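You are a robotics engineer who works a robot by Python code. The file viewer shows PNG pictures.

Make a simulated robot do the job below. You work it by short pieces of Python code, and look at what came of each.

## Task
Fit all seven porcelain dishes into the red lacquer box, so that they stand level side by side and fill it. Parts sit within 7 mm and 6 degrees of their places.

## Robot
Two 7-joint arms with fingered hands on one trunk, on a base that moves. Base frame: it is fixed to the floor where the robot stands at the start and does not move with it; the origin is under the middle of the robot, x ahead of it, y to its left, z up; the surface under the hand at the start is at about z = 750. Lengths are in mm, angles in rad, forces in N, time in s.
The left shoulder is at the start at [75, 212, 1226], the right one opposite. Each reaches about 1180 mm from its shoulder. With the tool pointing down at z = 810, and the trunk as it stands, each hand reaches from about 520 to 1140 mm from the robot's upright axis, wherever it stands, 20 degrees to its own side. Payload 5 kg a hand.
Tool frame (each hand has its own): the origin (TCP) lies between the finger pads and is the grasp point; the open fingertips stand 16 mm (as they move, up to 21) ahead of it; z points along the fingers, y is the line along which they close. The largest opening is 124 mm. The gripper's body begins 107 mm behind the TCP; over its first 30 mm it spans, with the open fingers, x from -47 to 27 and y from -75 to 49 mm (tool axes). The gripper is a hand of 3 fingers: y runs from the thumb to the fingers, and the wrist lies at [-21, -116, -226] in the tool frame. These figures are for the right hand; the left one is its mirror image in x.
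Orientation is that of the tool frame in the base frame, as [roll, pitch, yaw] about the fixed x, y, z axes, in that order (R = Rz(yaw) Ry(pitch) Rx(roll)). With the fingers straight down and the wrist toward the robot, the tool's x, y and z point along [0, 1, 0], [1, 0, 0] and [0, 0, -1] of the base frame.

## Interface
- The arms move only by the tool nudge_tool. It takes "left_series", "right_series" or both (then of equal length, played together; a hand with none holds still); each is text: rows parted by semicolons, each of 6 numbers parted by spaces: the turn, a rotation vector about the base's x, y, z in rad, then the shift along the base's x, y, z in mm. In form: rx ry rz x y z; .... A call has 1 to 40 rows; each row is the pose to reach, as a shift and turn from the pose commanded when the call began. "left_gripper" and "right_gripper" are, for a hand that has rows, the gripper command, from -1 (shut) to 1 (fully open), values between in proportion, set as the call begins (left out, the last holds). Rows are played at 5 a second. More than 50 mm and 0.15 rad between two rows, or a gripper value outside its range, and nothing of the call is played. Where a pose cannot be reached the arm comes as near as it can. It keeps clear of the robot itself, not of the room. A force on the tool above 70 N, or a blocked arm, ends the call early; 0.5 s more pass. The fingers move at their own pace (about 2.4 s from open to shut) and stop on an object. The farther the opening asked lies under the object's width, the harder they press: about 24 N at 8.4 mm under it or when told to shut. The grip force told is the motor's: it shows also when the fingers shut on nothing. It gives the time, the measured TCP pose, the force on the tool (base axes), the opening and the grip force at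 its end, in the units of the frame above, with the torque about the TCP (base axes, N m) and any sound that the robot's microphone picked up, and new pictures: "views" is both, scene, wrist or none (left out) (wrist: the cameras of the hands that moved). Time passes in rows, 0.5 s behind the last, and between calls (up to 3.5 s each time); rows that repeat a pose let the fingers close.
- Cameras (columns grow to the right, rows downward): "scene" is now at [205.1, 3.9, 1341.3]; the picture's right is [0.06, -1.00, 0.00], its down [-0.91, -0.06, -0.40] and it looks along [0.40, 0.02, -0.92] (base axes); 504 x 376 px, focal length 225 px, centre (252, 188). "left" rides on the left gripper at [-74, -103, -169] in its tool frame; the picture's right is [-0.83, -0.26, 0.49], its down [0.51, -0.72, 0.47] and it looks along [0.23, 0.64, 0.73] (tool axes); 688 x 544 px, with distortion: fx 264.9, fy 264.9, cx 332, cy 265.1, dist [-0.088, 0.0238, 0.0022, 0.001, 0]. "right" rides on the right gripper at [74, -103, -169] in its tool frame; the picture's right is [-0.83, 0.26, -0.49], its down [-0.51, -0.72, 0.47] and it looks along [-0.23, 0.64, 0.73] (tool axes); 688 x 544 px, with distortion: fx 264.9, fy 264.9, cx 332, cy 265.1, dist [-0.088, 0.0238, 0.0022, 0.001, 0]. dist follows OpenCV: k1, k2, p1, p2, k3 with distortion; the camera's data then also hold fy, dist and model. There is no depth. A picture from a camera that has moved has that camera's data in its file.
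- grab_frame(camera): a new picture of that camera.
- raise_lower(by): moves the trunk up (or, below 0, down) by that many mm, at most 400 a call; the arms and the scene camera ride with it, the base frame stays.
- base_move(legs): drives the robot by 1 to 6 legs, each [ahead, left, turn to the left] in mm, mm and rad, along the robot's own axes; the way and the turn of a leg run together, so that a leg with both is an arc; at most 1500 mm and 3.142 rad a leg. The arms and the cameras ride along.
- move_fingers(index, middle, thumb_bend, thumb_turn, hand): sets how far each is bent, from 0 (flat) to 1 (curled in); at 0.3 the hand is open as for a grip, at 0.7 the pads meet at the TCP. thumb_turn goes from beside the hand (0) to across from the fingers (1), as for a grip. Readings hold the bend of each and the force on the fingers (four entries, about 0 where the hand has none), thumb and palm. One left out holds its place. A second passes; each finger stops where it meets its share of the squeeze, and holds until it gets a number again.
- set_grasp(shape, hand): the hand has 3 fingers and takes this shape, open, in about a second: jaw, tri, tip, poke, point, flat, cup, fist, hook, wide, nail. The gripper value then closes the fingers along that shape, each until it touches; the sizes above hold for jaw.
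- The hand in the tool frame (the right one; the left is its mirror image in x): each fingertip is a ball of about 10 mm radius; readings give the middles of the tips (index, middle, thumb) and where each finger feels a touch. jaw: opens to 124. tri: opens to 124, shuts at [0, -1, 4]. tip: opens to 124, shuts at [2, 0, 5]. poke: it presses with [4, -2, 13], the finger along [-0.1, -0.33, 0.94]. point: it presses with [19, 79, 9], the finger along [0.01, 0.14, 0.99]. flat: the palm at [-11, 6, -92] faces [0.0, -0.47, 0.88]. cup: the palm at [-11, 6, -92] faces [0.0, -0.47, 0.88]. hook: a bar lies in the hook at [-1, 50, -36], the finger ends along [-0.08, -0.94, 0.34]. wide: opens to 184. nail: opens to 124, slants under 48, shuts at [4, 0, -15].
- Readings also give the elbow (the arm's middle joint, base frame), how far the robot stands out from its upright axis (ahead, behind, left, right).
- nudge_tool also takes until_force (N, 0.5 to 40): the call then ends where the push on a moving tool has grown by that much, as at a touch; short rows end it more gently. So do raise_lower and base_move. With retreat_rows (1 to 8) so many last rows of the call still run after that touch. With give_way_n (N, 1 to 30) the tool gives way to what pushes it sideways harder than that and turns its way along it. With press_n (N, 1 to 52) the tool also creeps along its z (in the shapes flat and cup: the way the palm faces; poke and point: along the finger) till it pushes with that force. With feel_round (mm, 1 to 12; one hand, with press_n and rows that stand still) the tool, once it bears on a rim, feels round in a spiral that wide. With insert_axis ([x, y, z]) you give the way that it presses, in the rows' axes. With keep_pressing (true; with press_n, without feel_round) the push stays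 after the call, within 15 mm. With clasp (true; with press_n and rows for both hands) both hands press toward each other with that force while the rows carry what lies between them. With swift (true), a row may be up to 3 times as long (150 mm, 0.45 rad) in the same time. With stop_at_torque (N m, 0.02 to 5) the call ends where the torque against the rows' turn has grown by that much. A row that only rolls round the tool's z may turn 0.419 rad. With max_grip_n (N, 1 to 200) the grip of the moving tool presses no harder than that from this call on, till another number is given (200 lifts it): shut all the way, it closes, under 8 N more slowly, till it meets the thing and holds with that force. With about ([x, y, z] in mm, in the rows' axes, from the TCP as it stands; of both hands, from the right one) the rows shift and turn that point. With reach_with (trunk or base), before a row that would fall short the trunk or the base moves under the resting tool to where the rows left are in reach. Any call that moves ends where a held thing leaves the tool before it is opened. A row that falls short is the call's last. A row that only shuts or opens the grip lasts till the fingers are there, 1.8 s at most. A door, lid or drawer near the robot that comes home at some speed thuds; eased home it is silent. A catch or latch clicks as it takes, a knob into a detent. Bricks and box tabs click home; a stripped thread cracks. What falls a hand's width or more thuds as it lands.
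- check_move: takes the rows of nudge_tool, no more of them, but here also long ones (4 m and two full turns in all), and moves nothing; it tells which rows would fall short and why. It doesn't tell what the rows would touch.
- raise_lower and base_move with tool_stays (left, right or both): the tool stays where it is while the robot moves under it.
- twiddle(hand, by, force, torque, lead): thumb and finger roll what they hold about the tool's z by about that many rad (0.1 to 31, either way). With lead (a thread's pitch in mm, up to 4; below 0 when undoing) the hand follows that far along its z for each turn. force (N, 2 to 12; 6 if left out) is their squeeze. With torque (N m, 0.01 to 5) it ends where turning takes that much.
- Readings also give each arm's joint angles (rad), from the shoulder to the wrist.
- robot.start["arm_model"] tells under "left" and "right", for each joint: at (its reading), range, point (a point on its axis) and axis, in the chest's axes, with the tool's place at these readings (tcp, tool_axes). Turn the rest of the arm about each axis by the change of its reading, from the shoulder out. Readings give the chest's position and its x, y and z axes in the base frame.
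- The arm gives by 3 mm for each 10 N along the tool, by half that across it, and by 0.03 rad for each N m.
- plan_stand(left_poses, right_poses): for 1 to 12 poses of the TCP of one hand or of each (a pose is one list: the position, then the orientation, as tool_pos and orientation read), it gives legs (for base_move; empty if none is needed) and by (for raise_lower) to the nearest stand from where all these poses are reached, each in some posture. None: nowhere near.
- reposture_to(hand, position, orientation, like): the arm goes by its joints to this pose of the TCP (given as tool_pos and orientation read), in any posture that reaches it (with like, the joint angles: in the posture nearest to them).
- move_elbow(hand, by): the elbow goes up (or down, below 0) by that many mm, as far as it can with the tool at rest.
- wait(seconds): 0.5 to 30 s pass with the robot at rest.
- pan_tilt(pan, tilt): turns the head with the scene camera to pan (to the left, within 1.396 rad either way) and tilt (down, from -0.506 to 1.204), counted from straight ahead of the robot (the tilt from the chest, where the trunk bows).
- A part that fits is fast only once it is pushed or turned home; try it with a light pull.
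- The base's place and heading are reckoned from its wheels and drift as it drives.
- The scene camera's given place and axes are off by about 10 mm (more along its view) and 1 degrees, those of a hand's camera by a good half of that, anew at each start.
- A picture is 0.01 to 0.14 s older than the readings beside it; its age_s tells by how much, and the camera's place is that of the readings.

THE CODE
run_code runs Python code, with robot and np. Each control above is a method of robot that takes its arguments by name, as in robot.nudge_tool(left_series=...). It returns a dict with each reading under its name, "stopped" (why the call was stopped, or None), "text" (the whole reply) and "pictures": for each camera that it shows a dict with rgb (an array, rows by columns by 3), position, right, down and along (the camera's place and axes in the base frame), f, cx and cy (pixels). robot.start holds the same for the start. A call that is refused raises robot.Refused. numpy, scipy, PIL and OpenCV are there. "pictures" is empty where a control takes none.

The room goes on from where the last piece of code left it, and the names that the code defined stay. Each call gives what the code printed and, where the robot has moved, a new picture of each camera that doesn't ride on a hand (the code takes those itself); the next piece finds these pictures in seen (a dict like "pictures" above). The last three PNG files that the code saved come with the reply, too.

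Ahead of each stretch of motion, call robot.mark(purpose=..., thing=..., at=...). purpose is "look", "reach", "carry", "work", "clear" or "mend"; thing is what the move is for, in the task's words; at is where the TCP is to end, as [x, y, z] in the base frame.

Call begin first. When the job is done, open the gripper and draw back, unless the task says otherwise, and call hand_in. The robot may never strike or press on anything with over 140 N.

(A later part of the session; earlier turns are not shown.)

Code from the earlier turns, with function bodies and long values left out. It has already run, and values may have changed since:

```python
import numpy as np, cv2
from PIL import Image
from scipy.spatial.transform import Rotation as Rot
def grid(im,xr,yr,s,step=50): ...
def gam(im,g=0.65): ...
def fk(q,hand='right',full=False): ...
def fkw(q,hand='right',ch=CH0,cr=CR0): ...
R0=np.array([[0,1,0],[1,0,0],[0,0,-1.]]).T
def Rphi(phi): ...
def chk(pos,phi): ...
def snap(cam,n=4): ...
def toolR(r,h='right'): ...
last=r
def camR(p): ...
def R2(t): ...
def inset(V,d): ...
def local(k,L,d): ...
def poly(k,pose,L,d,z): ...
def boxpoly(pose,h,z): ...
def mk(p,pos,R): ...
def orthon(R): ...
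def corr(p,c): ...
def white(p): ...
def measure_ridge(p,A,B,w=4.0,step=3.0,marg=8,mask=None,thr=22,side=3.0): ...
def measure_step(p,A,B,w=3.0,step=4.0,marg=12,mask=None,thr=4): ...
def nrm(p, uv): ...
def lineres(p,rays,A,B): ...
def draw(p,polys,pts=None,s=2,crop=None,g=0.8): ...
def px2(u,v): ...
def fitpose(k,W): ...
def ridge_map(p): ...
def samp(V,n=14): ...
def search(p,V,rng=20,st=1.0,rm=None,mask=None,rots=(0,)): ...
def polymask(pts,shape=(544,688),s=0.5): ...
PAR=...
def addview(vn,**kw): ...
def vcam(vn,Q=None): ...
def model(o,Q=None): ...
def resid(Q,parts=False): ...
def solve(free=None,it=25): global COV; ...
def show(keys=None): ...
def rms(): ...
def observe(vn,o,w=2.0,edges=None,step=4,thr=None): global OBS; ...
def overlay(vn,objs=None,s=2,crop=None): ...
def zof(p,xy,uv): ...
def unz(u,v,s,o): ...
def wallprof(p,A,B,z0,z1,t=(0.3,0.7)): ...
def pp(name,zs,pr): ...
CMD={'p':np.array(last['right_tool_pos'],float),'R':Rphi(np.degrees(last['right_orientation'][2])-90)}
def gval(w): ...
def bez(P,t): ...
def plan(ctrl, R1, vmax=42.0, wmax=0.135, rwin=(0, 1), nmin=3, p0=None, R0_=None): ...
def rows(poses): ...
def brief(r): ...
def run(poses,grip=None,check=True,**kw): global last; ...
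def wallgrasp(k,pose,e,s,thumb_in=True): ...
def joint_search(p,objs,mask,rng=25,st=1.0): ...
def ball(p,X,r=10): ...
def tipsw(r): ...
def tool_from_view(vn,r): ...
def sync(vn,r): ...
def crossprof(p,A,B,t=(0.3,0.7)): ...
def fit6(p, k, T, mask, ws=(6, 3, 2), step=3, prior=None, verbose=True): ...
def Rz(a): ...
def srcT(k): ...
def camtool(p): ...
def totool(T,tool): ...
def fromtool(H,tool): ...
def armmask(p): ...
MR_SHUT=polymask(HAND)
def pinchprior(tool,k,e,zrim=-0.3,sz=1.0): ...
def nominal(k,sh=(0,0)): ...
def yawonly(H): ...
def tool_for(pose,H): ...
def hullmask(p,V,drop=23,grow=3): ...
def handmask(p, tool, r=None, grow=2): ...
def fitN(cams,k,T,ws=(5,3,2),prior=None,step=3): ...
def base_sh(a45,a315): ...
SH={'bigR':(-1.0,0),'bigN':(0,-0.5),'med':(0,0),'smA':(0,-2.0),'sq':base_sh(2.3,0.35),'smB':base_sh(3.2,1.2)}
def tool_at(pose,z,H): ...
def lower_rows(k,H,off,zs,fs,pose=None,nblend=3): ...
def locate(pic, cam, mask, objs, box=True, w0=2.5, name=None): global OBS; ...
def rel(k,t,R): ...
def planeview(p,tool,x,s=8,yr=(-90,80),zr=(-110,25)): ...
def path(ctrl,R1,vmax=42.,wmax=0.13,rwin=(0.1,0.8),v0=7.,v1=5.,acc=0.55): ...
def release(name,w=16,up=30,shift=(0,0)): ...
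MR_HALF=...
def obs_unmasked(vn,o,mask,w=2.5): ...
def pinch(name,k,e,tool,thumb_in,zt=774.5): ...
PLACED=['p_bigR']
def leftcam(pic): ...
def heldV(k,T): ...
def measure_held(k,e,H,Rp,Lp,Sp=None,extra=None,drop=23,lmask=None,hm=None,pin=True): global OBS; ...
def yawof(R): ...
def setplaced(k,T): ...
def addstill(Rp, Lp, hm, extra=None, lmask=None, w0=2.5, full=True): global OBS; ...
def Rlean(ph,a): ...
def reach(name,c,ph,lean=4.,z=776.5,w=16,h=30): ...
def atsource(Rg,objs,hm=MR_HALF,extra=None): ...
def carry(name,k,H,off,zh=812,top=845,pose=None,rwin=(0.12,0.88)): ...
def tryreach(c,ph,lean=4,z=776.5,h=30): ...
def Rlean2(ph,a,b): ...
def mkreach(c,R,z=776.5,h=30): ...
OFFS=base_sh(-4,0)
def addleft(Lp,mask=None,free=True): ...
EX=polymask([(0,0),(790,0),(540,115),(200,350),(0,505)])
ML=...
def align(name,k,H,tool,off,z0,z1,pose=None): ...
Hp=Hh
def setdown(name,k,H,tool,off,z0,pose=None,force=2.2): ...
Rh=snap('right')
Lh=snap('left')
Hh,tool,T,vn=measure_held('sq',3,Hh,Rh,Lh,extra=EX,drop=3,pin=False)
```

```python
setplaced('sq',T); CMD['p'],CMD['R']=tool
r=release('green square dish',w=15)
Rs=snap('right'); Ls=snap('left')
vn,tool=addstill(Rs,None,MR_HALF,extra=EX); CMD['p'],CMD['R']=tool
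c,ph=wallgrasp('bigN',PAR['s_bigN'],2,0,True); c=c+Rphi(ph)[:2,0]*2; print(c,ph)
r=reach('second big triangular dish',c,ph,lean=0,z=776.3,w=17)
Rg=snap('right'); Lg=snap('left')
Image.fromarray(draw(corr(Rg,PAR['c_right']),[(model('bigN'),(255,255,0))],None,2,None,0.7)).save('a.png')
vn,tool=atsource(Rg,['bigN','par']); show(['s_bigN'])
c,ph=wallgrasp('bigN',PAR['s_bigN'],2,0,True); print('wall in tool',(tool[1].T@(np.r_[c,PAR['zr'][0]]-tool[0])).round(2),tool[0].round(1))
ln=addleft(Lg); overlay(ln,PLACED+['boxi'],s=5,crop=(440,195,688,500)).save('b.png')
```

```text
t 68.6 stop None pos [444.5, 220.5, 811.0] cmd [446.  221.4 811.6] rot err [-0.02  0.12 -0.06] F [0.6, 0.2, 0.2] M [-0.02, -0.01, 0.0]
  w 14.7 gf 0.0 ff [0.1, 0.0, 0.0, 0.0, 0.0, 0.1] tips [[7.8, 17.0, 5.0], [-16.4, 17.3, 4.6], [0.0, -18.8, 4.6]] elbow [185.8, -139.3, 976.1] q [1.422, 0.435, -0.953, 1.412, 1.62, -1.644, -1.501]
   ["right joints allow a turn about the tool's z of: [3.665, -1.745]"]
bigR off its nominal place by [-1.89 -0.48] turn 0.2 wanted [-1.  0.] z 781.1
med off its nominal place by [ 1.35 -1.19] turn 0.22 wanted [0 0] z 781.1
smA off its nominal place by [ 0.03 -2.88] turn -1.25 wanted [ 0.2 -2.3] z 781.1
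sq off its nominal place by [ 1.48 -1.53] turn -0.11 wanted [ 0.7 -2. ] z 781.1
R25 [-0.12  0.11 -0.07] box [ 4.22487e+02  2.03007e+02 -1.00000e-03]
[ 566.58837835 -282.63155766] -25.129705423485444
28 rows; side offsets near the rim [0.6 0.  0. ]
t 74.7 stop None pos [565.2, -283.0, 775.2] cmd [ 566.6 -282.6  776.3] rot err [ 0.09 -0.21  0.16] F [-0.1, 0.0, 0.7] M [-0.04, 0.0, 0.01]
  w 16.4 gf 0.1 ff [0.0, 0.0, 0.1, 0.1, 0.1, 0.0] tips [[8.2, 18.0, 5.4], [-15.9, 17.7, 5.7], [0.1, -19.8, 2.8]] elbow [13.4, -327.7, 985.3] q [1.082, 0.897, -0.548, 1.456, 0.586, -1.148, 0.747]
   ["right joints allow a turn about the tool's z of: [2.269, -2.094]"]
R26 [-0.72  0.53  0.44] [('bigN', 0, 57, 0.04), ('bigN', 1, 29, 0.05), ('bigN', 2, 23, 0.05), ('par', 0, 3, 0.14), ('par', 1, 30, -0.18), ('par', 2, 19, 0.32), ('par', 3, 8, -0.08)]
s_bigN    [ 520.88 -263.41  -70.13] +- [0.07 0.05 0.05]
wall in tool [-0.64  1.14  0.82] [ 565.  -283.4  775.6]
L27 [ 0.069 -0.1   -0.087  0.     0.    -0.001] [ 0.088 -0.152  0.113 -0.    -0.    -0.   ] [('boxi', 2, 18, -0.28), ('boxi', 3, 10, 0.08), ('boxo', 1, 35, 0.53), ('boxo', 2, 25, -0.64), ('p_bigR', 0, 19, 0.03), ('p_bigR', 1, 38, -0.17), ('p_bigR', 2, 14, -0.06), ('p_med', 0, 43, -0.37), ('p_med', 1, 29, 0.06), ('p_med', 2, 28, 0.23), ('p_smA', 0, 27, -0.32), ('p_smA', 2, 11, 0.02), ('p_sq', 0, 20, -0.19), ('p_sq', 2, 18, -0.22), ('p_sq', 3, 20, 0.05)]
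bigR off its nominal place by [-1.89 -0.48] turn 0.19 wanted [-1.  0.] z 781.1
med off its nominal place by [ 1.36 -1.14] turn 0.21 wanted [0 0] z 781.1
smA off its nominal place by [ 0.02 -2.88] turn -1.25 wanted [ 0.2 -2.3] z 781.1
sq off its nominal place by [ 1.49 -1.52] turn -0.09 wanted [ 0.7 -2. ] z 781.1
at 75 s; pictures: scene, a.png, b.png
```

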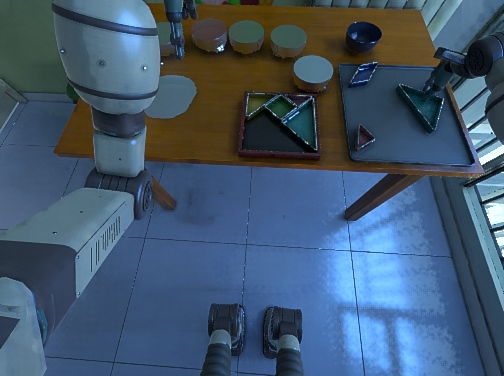

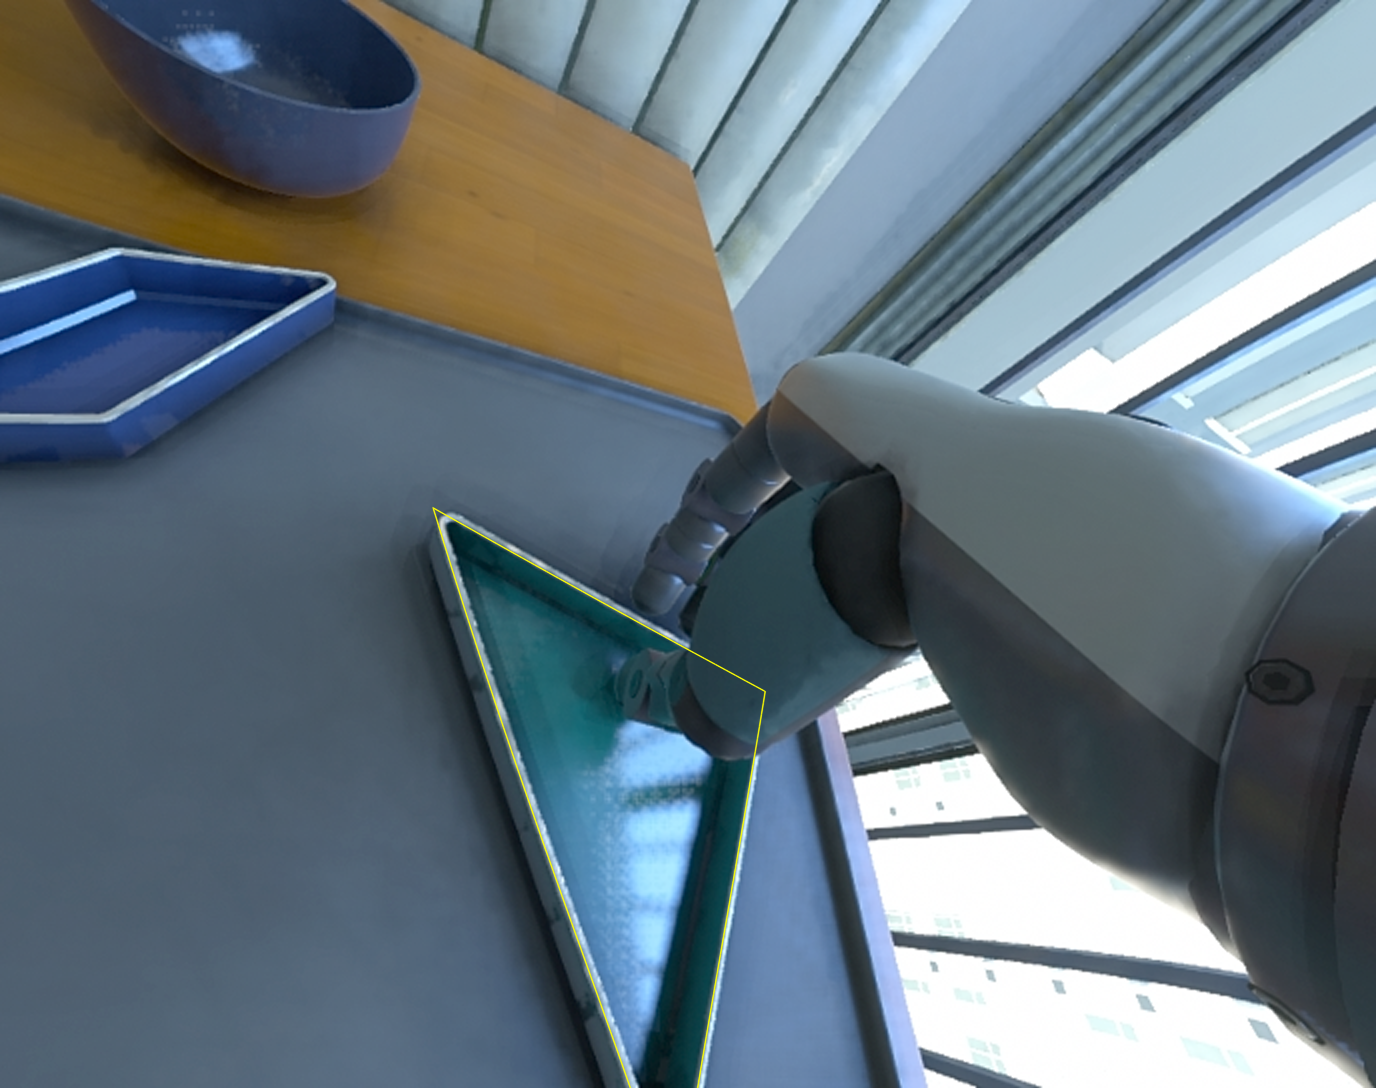

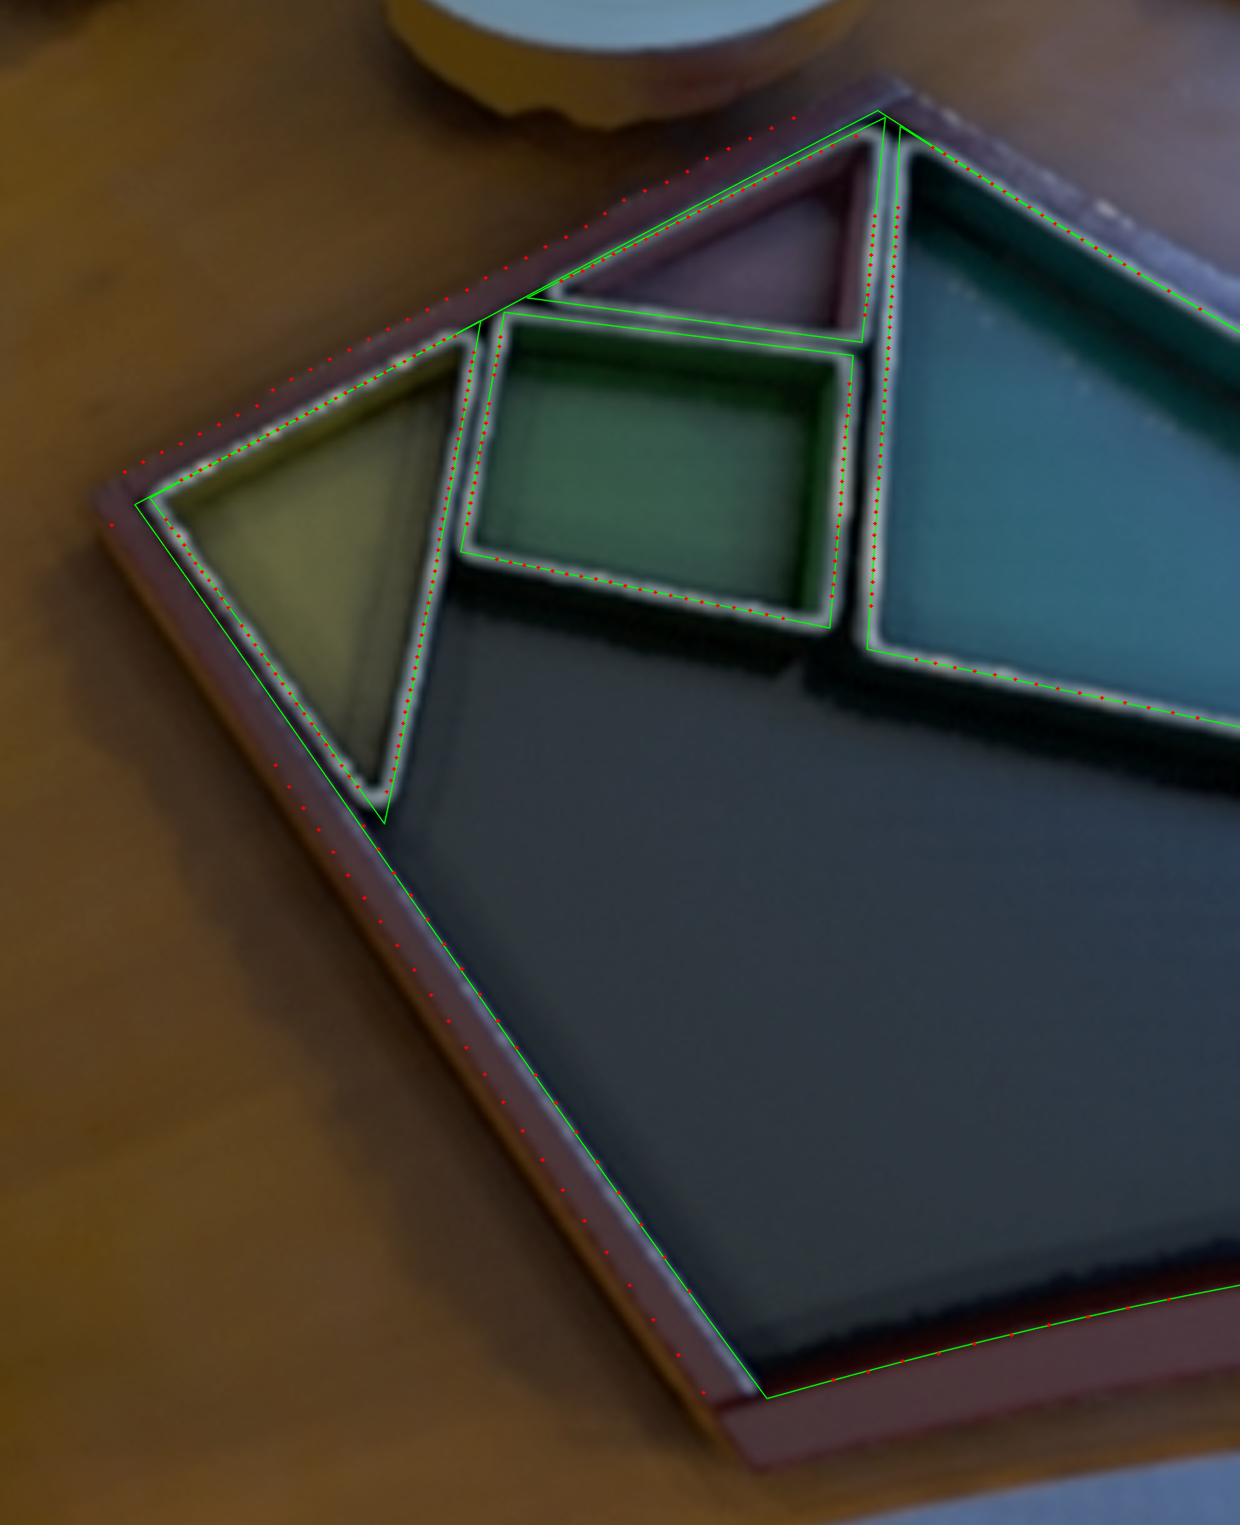

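```python
def pinch(name,k,e,tool,thumb_in,zt=774.5,n=4):
    c,ph=wallgrasp(k,PAR['s_'+k],e,0,thumb_in); w=tool[1].T@(np.r_[c,PAR['zr'][0]]-tool[0])
    CMD['p'],CMD['R']=tool; g=tool[0]+tool[1][:,1]*(w[1]+0.1); g[2]=zt
    robot.mark(purpose='reach',thing=name,at=[float(v) for v in g])
    r=run([(g,CMD['R'])]*n,grip=0,check=False)
    return totool(srcT(k),(g,CMD['R']))
H=pinch('second big triangular dish','bigN',2,tool,True,zt=774.8); print(H[0].round(1))
Rx=Rot.from_euler('x',-3,degrees=True).as_matrix(); Hs=(Rx@H[0],Rx@H[1])
SH['bigN']=(-0.4,0); OFFN=np.array([0.383,0.924])*5.5
ff=last['right_finger forces']
if ff[4]>9 and ff[0]>3 and ff[1]>1:
    r=carry('second big triangular dish','bigN',Hs,OFFN,zh=815,top=850)
    Rh=snap('right'); Lh=snap('left'); Sh=snap('scene')
    Image.fromarray(draw(Rh,[],None,2,None,0.7)).save('c.png')
    Hh,tool,T,vn=measure_held('bigN',2,Hs,Rh,Lh)
```

```text
t 76.0 stop None pos [566.9, -281.1, 773.7] cmd [ 566.1 -283.9  774.8] rot err [ 0.13 -0.09 -0.01] F [-0.5, 0.9, 0.8] M [0.01, -0.04, -0.07]
  w 0.1 gf 24.4 ff [16.5, 5.5, 0.1, 0.0, 23.5, 0.0] tips [[9.9, 5.9, 4.4], [-15.1, 6.8, 4.2], [1.1, -11.4, 3.2]] elbow [15.7, -325.6, 982.8] q [1.084, 0.894, -0.548, 1.452, 0.585, -1.147, 0.747]
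   ['left_mean force: [-0.03, 0.11, -0.06]', 'right_mean force: [0.26, -0.04, 1.53]', 'right_touch: [[10.0, -0.8, 4.6], [-14.4, -1.7, 4.0], [0.9, -4.9, 3.6]]', "right joints allow a turn about the tool's z of: [2.269, -2.094]"]
[ -0.5 -49.6  -0. ]
21 rows [(0, 782), (3, 798), (20, 814), (51, 826), (86, 833), (123, 837), (159, 840), (195, 842), (231, 843), (265, 844), (299, 844), (334, 844), (370, 843), (407, 842), (443, 840), (477, 838), (505, 834), (528, 830), (544, 826), (555, 820), (558, 815)]
t 80.7 stop None pos [385.9, 245.7, 814.9] cmd [385.6 243.7 815.1] rot err [ 0.1   0.12 -0.15] F [0.8, 0.1, -2.5] M [0.07, -0.06, -0.03]
  w 0.1 gf 23.4 ff [15.0, 6.7, 0.0, 0.0, 21.9, 0.0] tips [[8.6, 4.5, 4.9], [-14.7, 5.8, 4.0], [1.4, -12.0, 2.9]] elbow [95.8, -199.5, 921.7] q [1.178, 0.574, -0.906, 2.002, 0.775, -1.33, 0.272]
   ['right_touch: [[8.8, -1.4, 6.1], [-15.0, -1.7, 4.5], [0.8, -6.0, 2.2]]', "right joints allow a turn about the tool's z of: [1.222, -3.491]"]
R28 v [-0.77  0.43  1.18] [ 0.01 -0.08  0.  ] [('boxi', 2, 13, 1.04), ('boxi', 3, 27, -0.26), ('boxo', 0, 20, -1.21), ('boxo', 1, 11, 0.93), ('boxo', 2, 12, 0.43), ('boxo', 3, 27, 0.04), ('p_bigR', 0, 53, 0.22), ('p_bigR', 1, 24, -0.05), ('p_smA', 0, 25, -0.0), ('p_sq', 0, 14, 0.08)]
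fit bigN [349.9 209.6 813.5] rpy [ 1.58 -4.71  0.17] sd [0.15 0.64 0.57] [0.41 0.44 0.13]
    [(0, 0, 55, 0.01), (0, 1, 32, 0.04), (1, 0, 15, 0.09)]
bigN off its nominal place by [0.73 6.5 ] turn 0.31 wanted [-0.4  0. ] z 813.5
in tool [  0.6 -50.5   4.5] tool [386.2 245.  815.4]
at 81 s; pictures: scene, c.png, a.png, b.png
```

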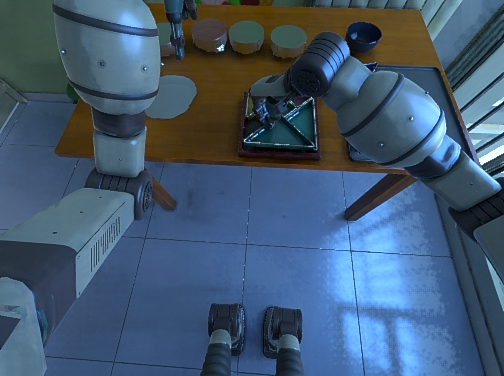

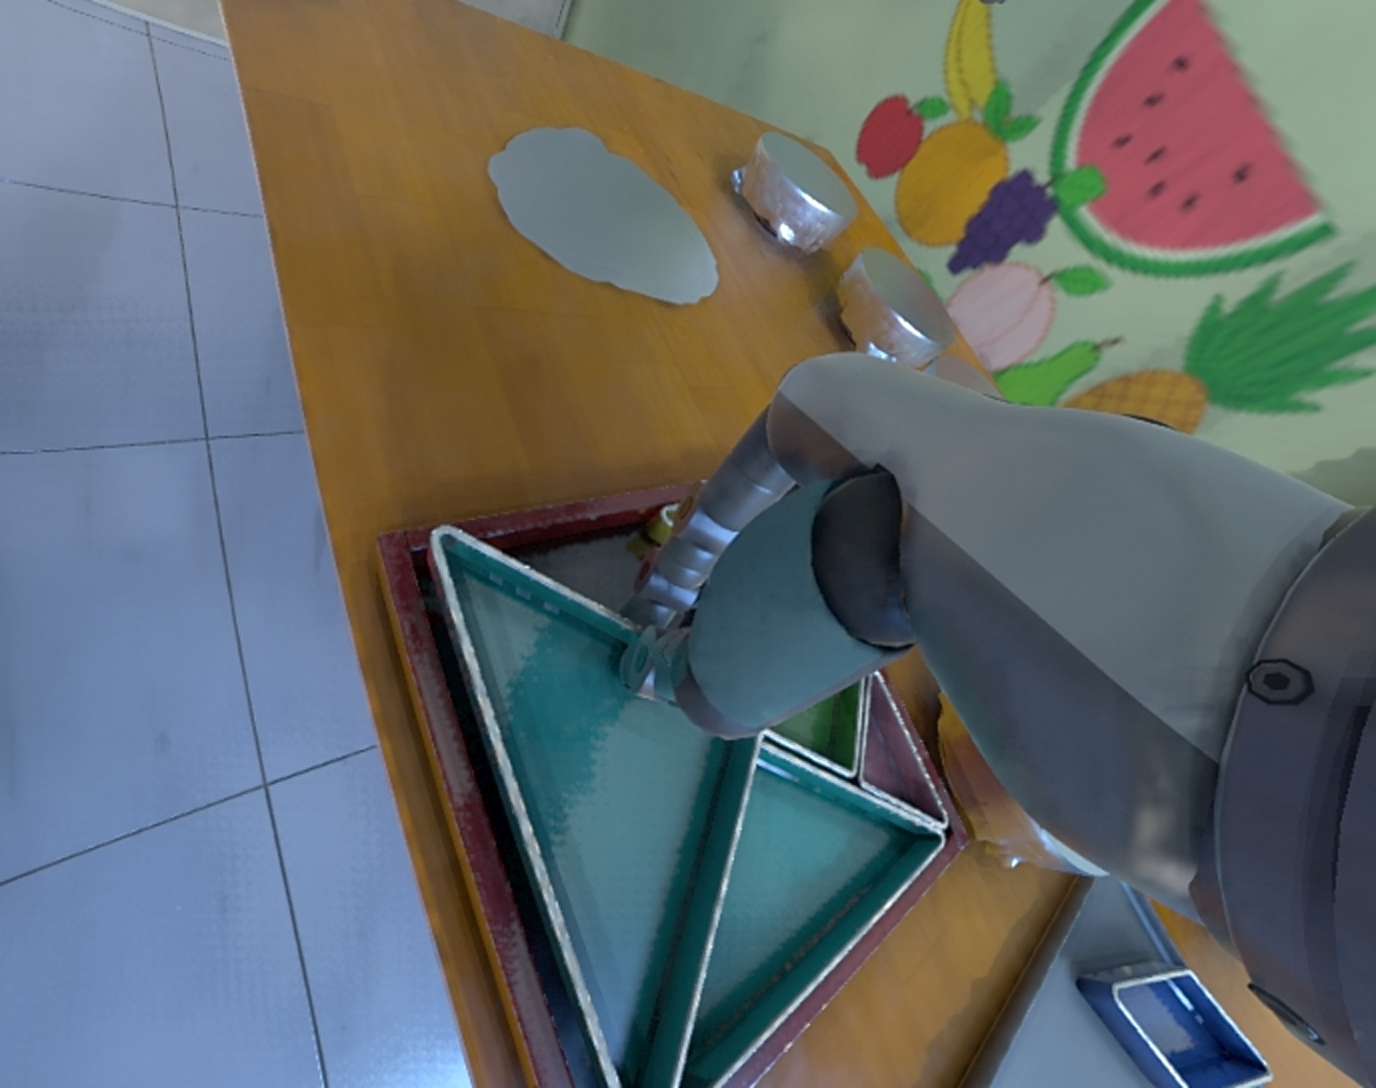

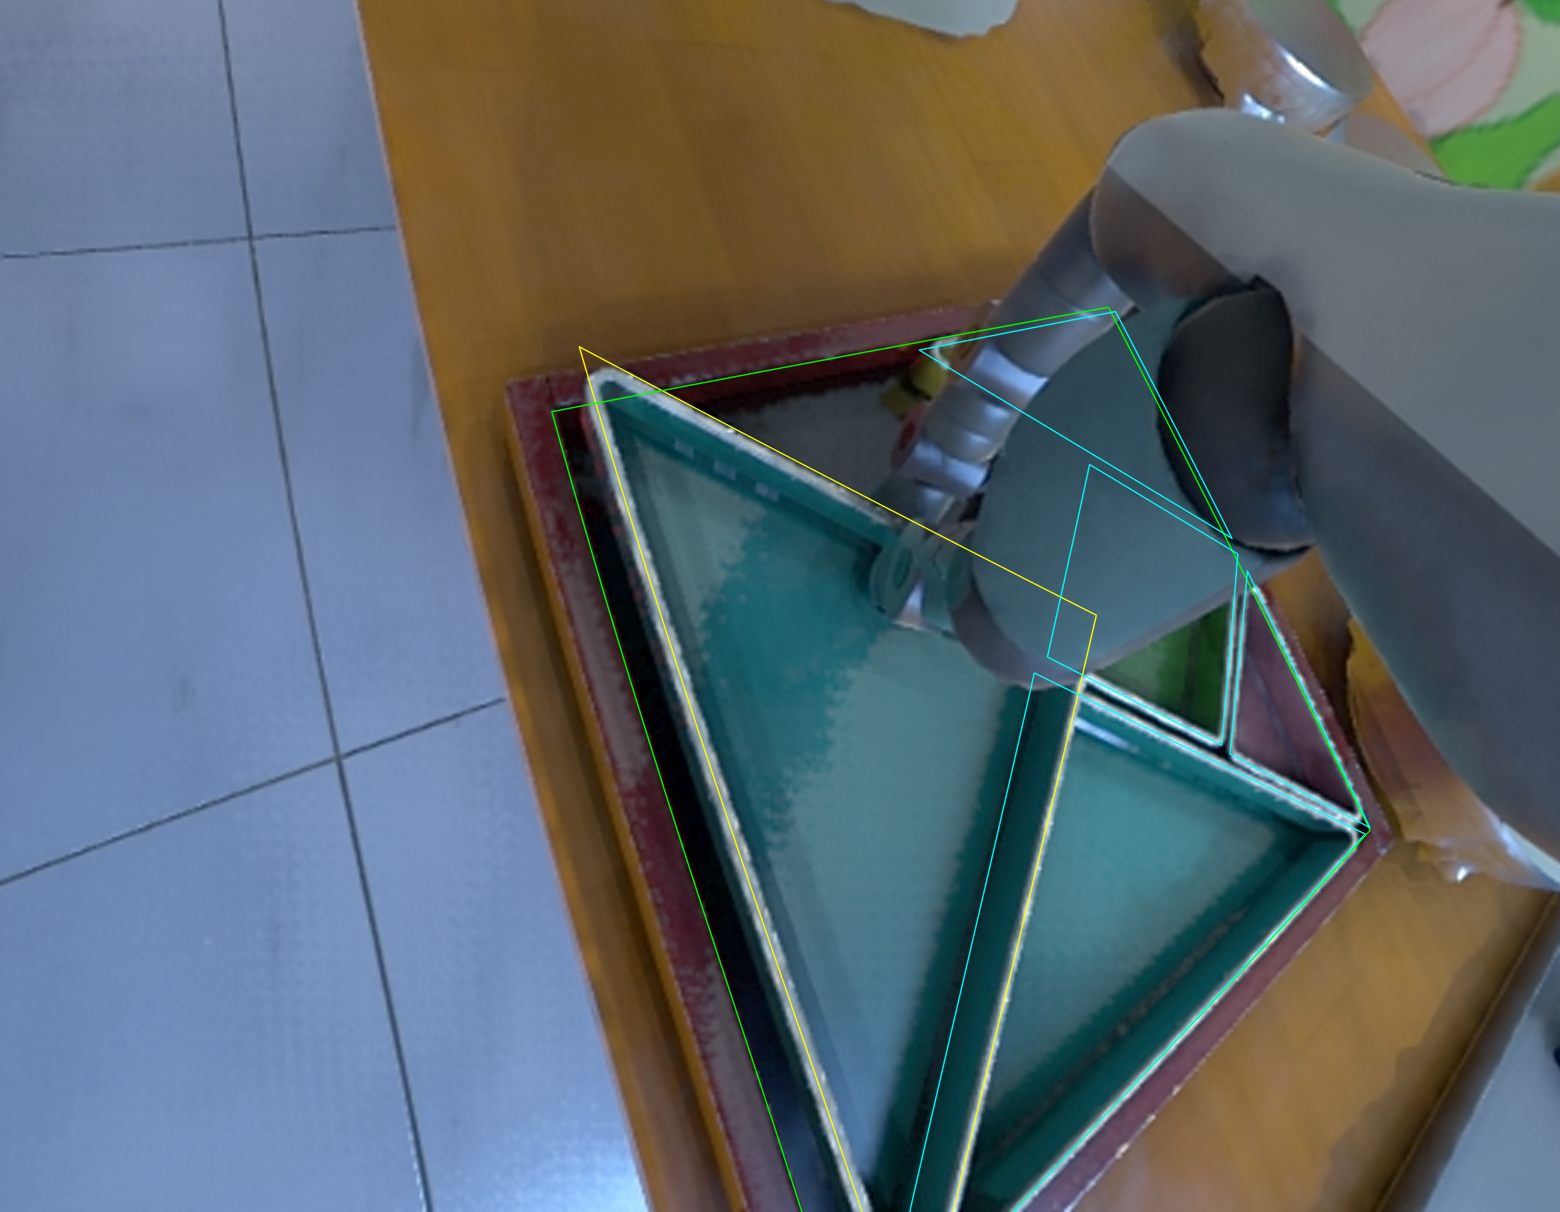

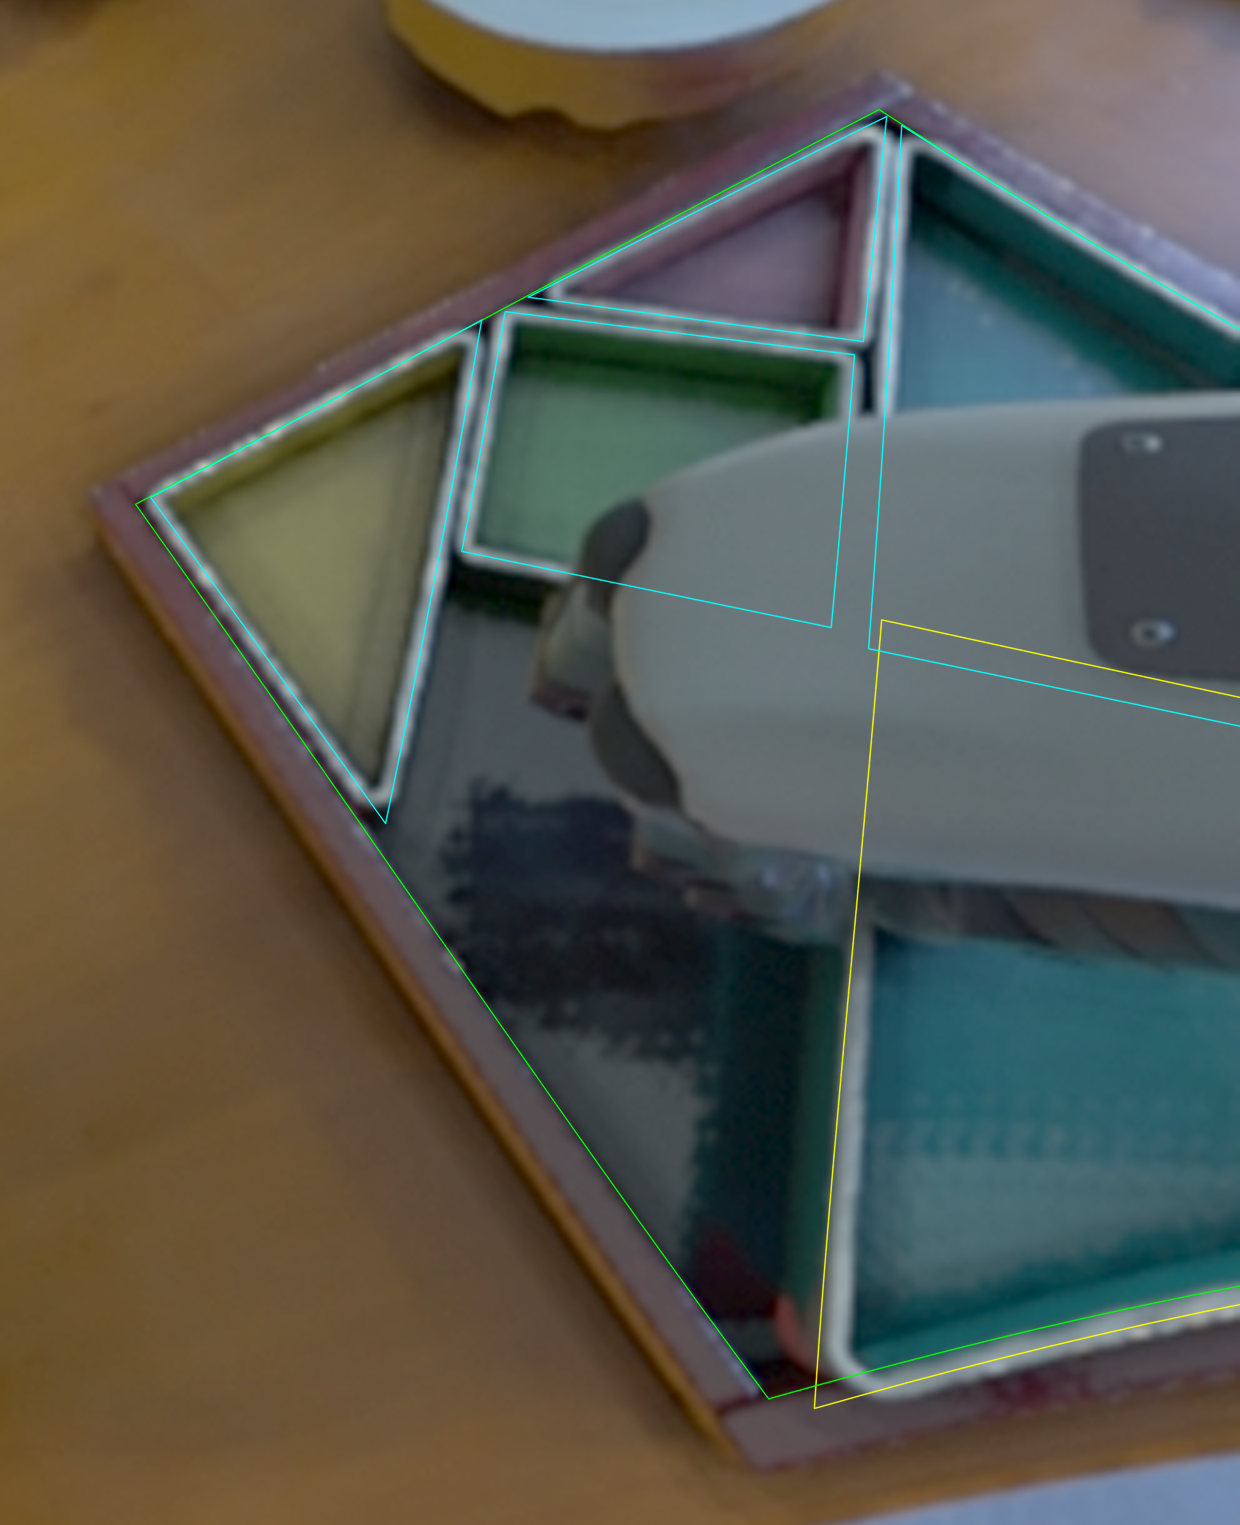

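```python
ML=polymask(np.array([(525,690),(560,540),(640,480),(900,395),(1240,380),(1240,985),(870,950),(720,945),(620,860)])+[2200,975],s=0.2)
p=vcam(vn); pl=leftcam(Lh)
H2=(Hs[0]+[0,-3.2,0],Hs[1])
t,R,V=fitN([(p,MR_SHUT,0.3),(pl,ML,0.4)],'bigN',fromtool(H2,tool),ws=(7,4,2.5,1.5)); rel('bigN',t,R); T=(t,R); Hh=totool(T,tool); print(Hh[0].round(1)); print(V.round(1))
pl_=[(V,(255,255,0)),(model('boxi'),(0,255,0))]+[(model(o),(0,255,255)) for o in PLACED]
Image.fromarray(draw(p,pl_,None,4,(170,230,500,544),0.7)).save('a.png')
Image.fromarray(draw(pl,pl_,None,5,(440,300,688,500),0.6)).save('b.png')
ps_=corr(Sh,PAR['c_scene']); Image.fromarray(draw(ps_,pl_,None,14,(230,85,330,170),0.55)).save('c.png')
```

```text
fit bigN [350.3 206.9 811.2] rpy [ 2.83 -3.86  0.38] sd [0.11 0.14 0.18] [0.17 0.38 0.08]
    [(0, 0, 55, -0.03), (0, 1, 33, 0.03), (0, 2, 24, -0.04), (1, 0, 14, 0.04), (1, 2, 22, 0.08)]
bigN off its nominal place by [1.15 3.74] turn 0.56 wanted [-0.4  0. ] z 811.2
[ -1.6 -52.    6.9]
[[315.  310.9 814.1]
 [317.1 102.4 803.8]
 [420.2 207.3 815.9]]
at 81 s; pictures: a.png, b.png, c.png
```

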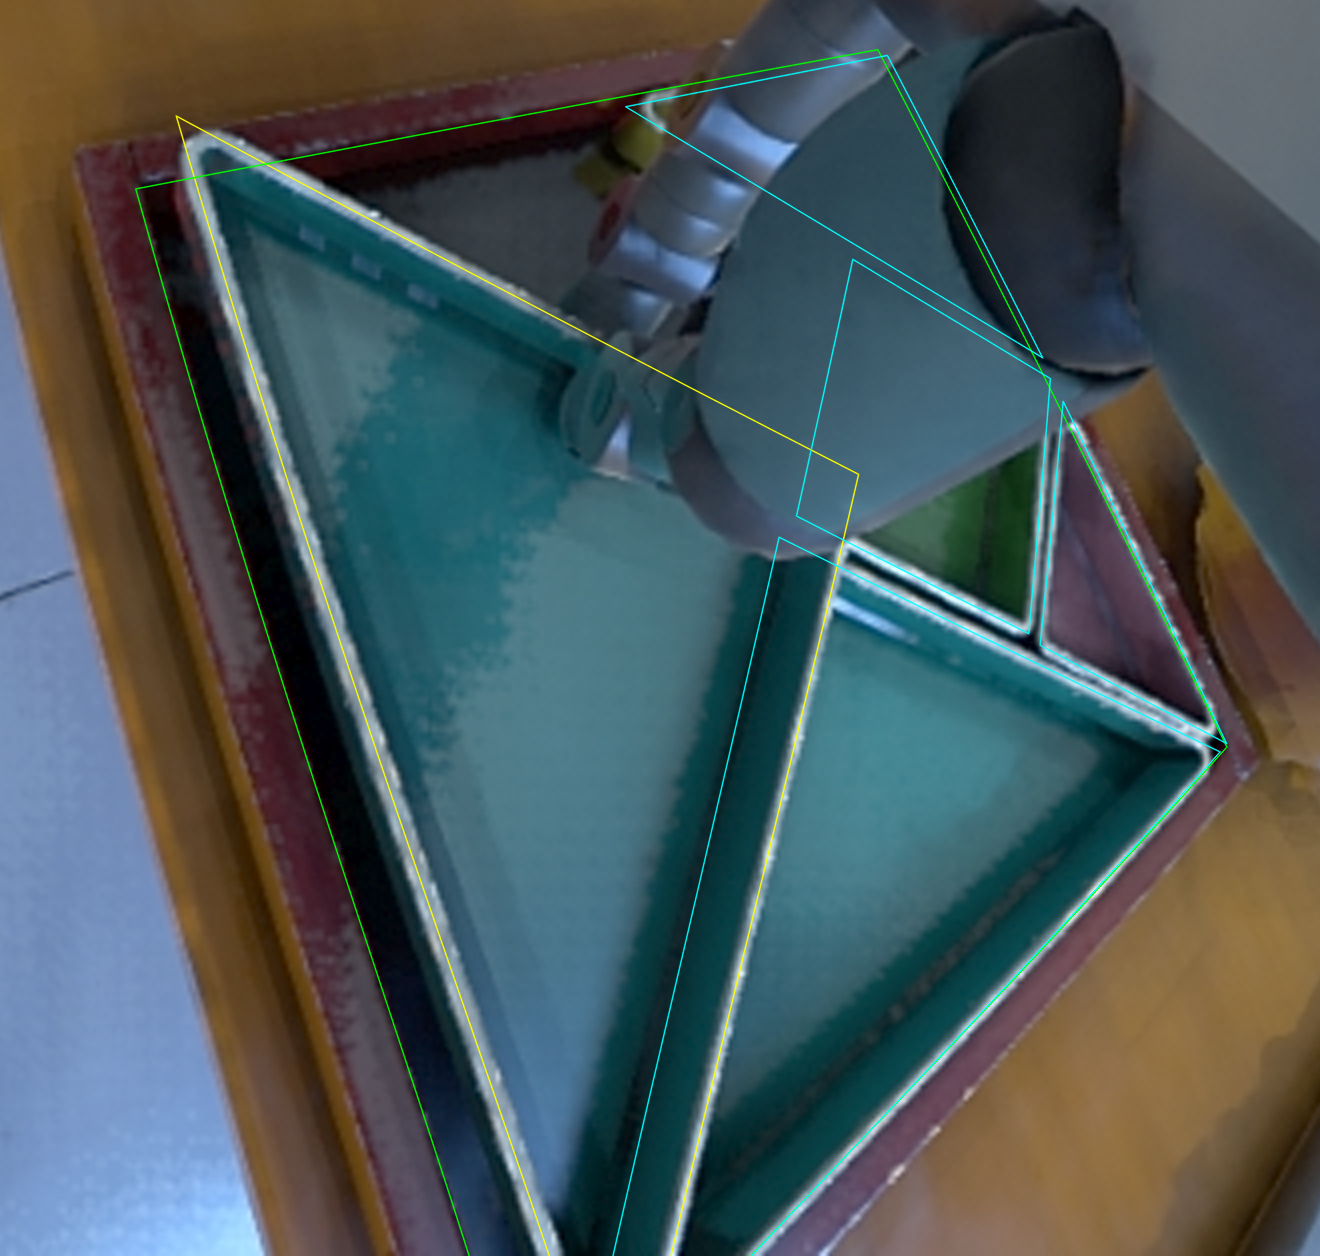

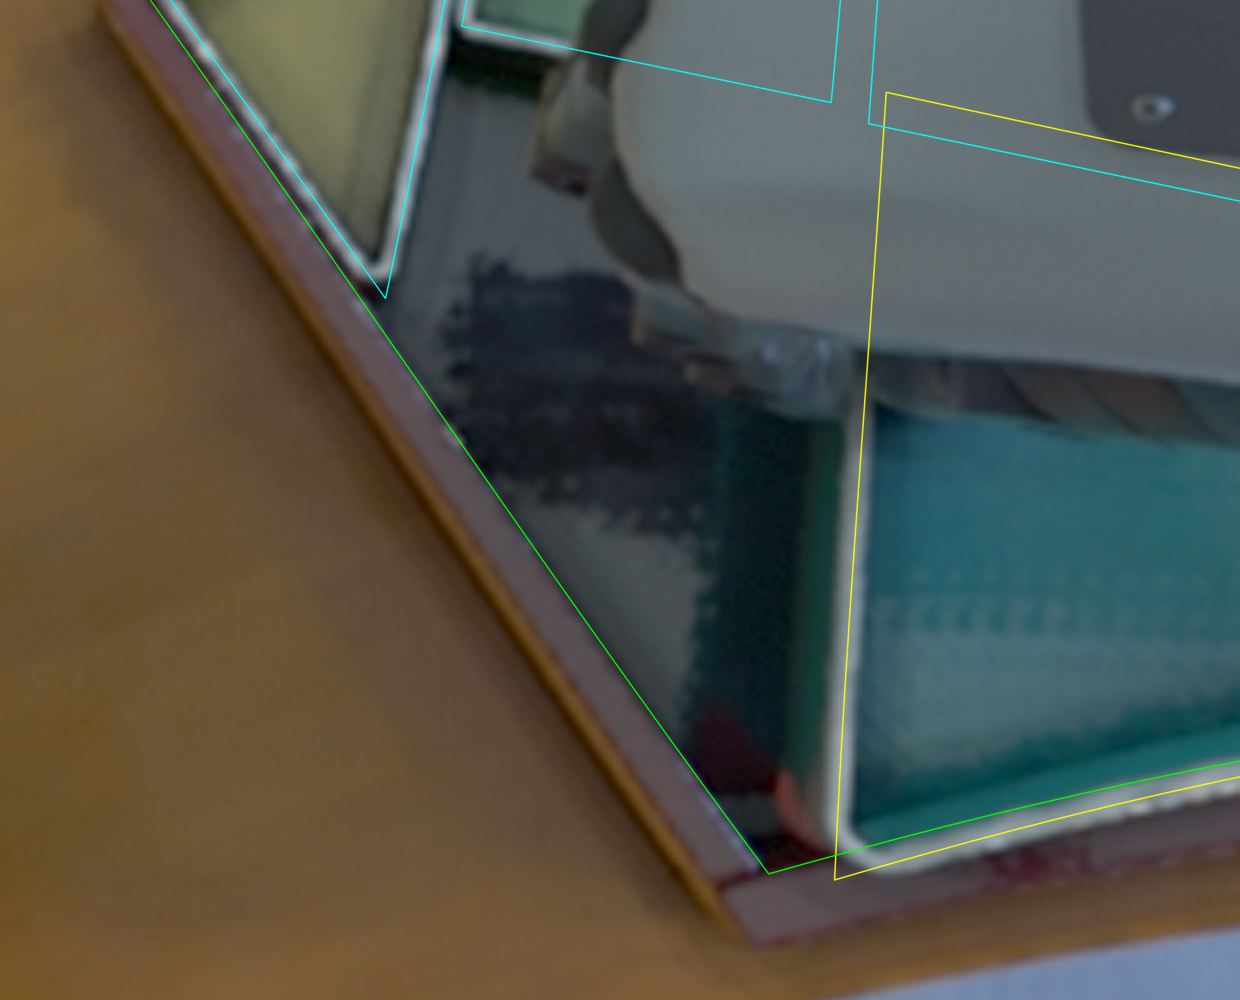

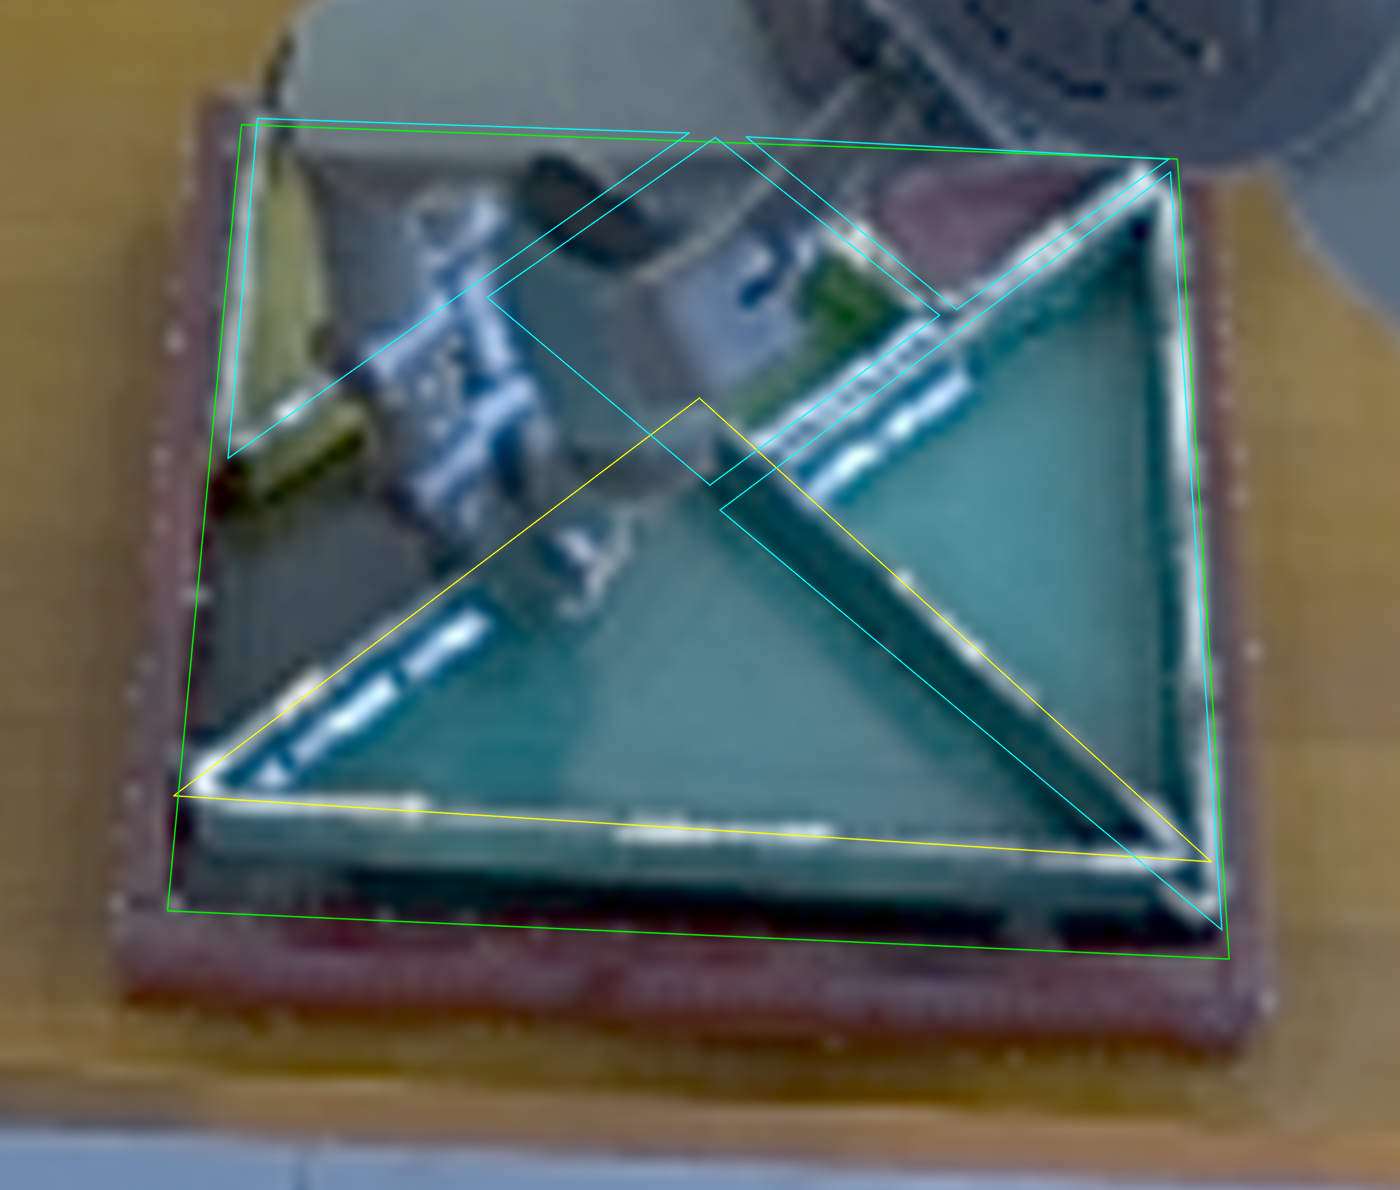

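```python
r=setdown('second big triangular dish','bigN',Hh,tool,OFFN,T[0][2],force=2.8)
Rh=snap('right'); Lh=snap('left')
Hh,tool,T,vn=measure_held('bigN',2,Hh,Rh,Lh,drop=3,pin=False)
```

```text
end [385.2 241.  780.9] [-2.2  7.7 44.3]
t 83.7 stop stopped in row 12 (right hand): the force on the tool changed by as much as was asked; the commanded pose now lies on the row's line, as far along as the tool got pos [385.6, 241.7, 779.9] cmd [385.6 241.7 779.9] rot err [0. 0. 0.] F [0.5, -0.4, -0.7] M [0.02, -0.1, 0.05]
  w 0.1 gf 24.7 ff [15.5, 7.3, 0.0, 0.0, 22.5, 0.1] tips [[7.5, 5.5, 5.1], [-14.7, 5.8, 4.0], [1.4, -12.0, 2.9]] elbow [99.8, -191.4, 915.0] q [1.173, 0.555, -0.934, 1.939, 0.777, -1.353, 0.258]
   ['right_touch: [[6.8, -0.8, 5.6], [-14.7, -1.3, 4.9], [1.3, -3.5, 2.3]]', "right joints allow a turn about the tool's z of: [1.222, -3.491]", "stopped in row 12 (right hand): the force on the tool changed by as much as was asked; the commanded pose now lies on the row's line, as far along as the tool got"]
R29 v [ 0.3  -0.3  -0.38] [-0.    0.06 -0.05] [('boxi', 2, 17, 0.3), ('boxo', 0, 22, -1.21), ('boxo', 2, 21, 1.07), ('boxo', 3, 28, -0.28), ('p_bigR', 0, 51, 0.04), ('p_bigR', 1, 24, -0.08), ('p_smA', 2, 6, -0.02), ('p_sq', 0, 14, 0.21)]
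fit bigN [348.9 204.1 781.5] rpy [-0.83  0.86 -0.46] sd [0.1  0.15 0.19] [0.18 0.39 0.09]
    [(0, 0, 55, -0.01), (0, 1, 22, 0.0), (0, 2, 24, -0.06), (1, 0, 20, 0.08), (1, 2, 23, 0.09)]
bigN off its nominal place by [-0.29  0.95] turn -0.37 wanted [-0.4  0. ] z 781.5
in tool [ -0.8 -51.8   5.6] tool [385.3 241.3 780.5]
at 84 s; pictures: scene, a.png, b.png
```

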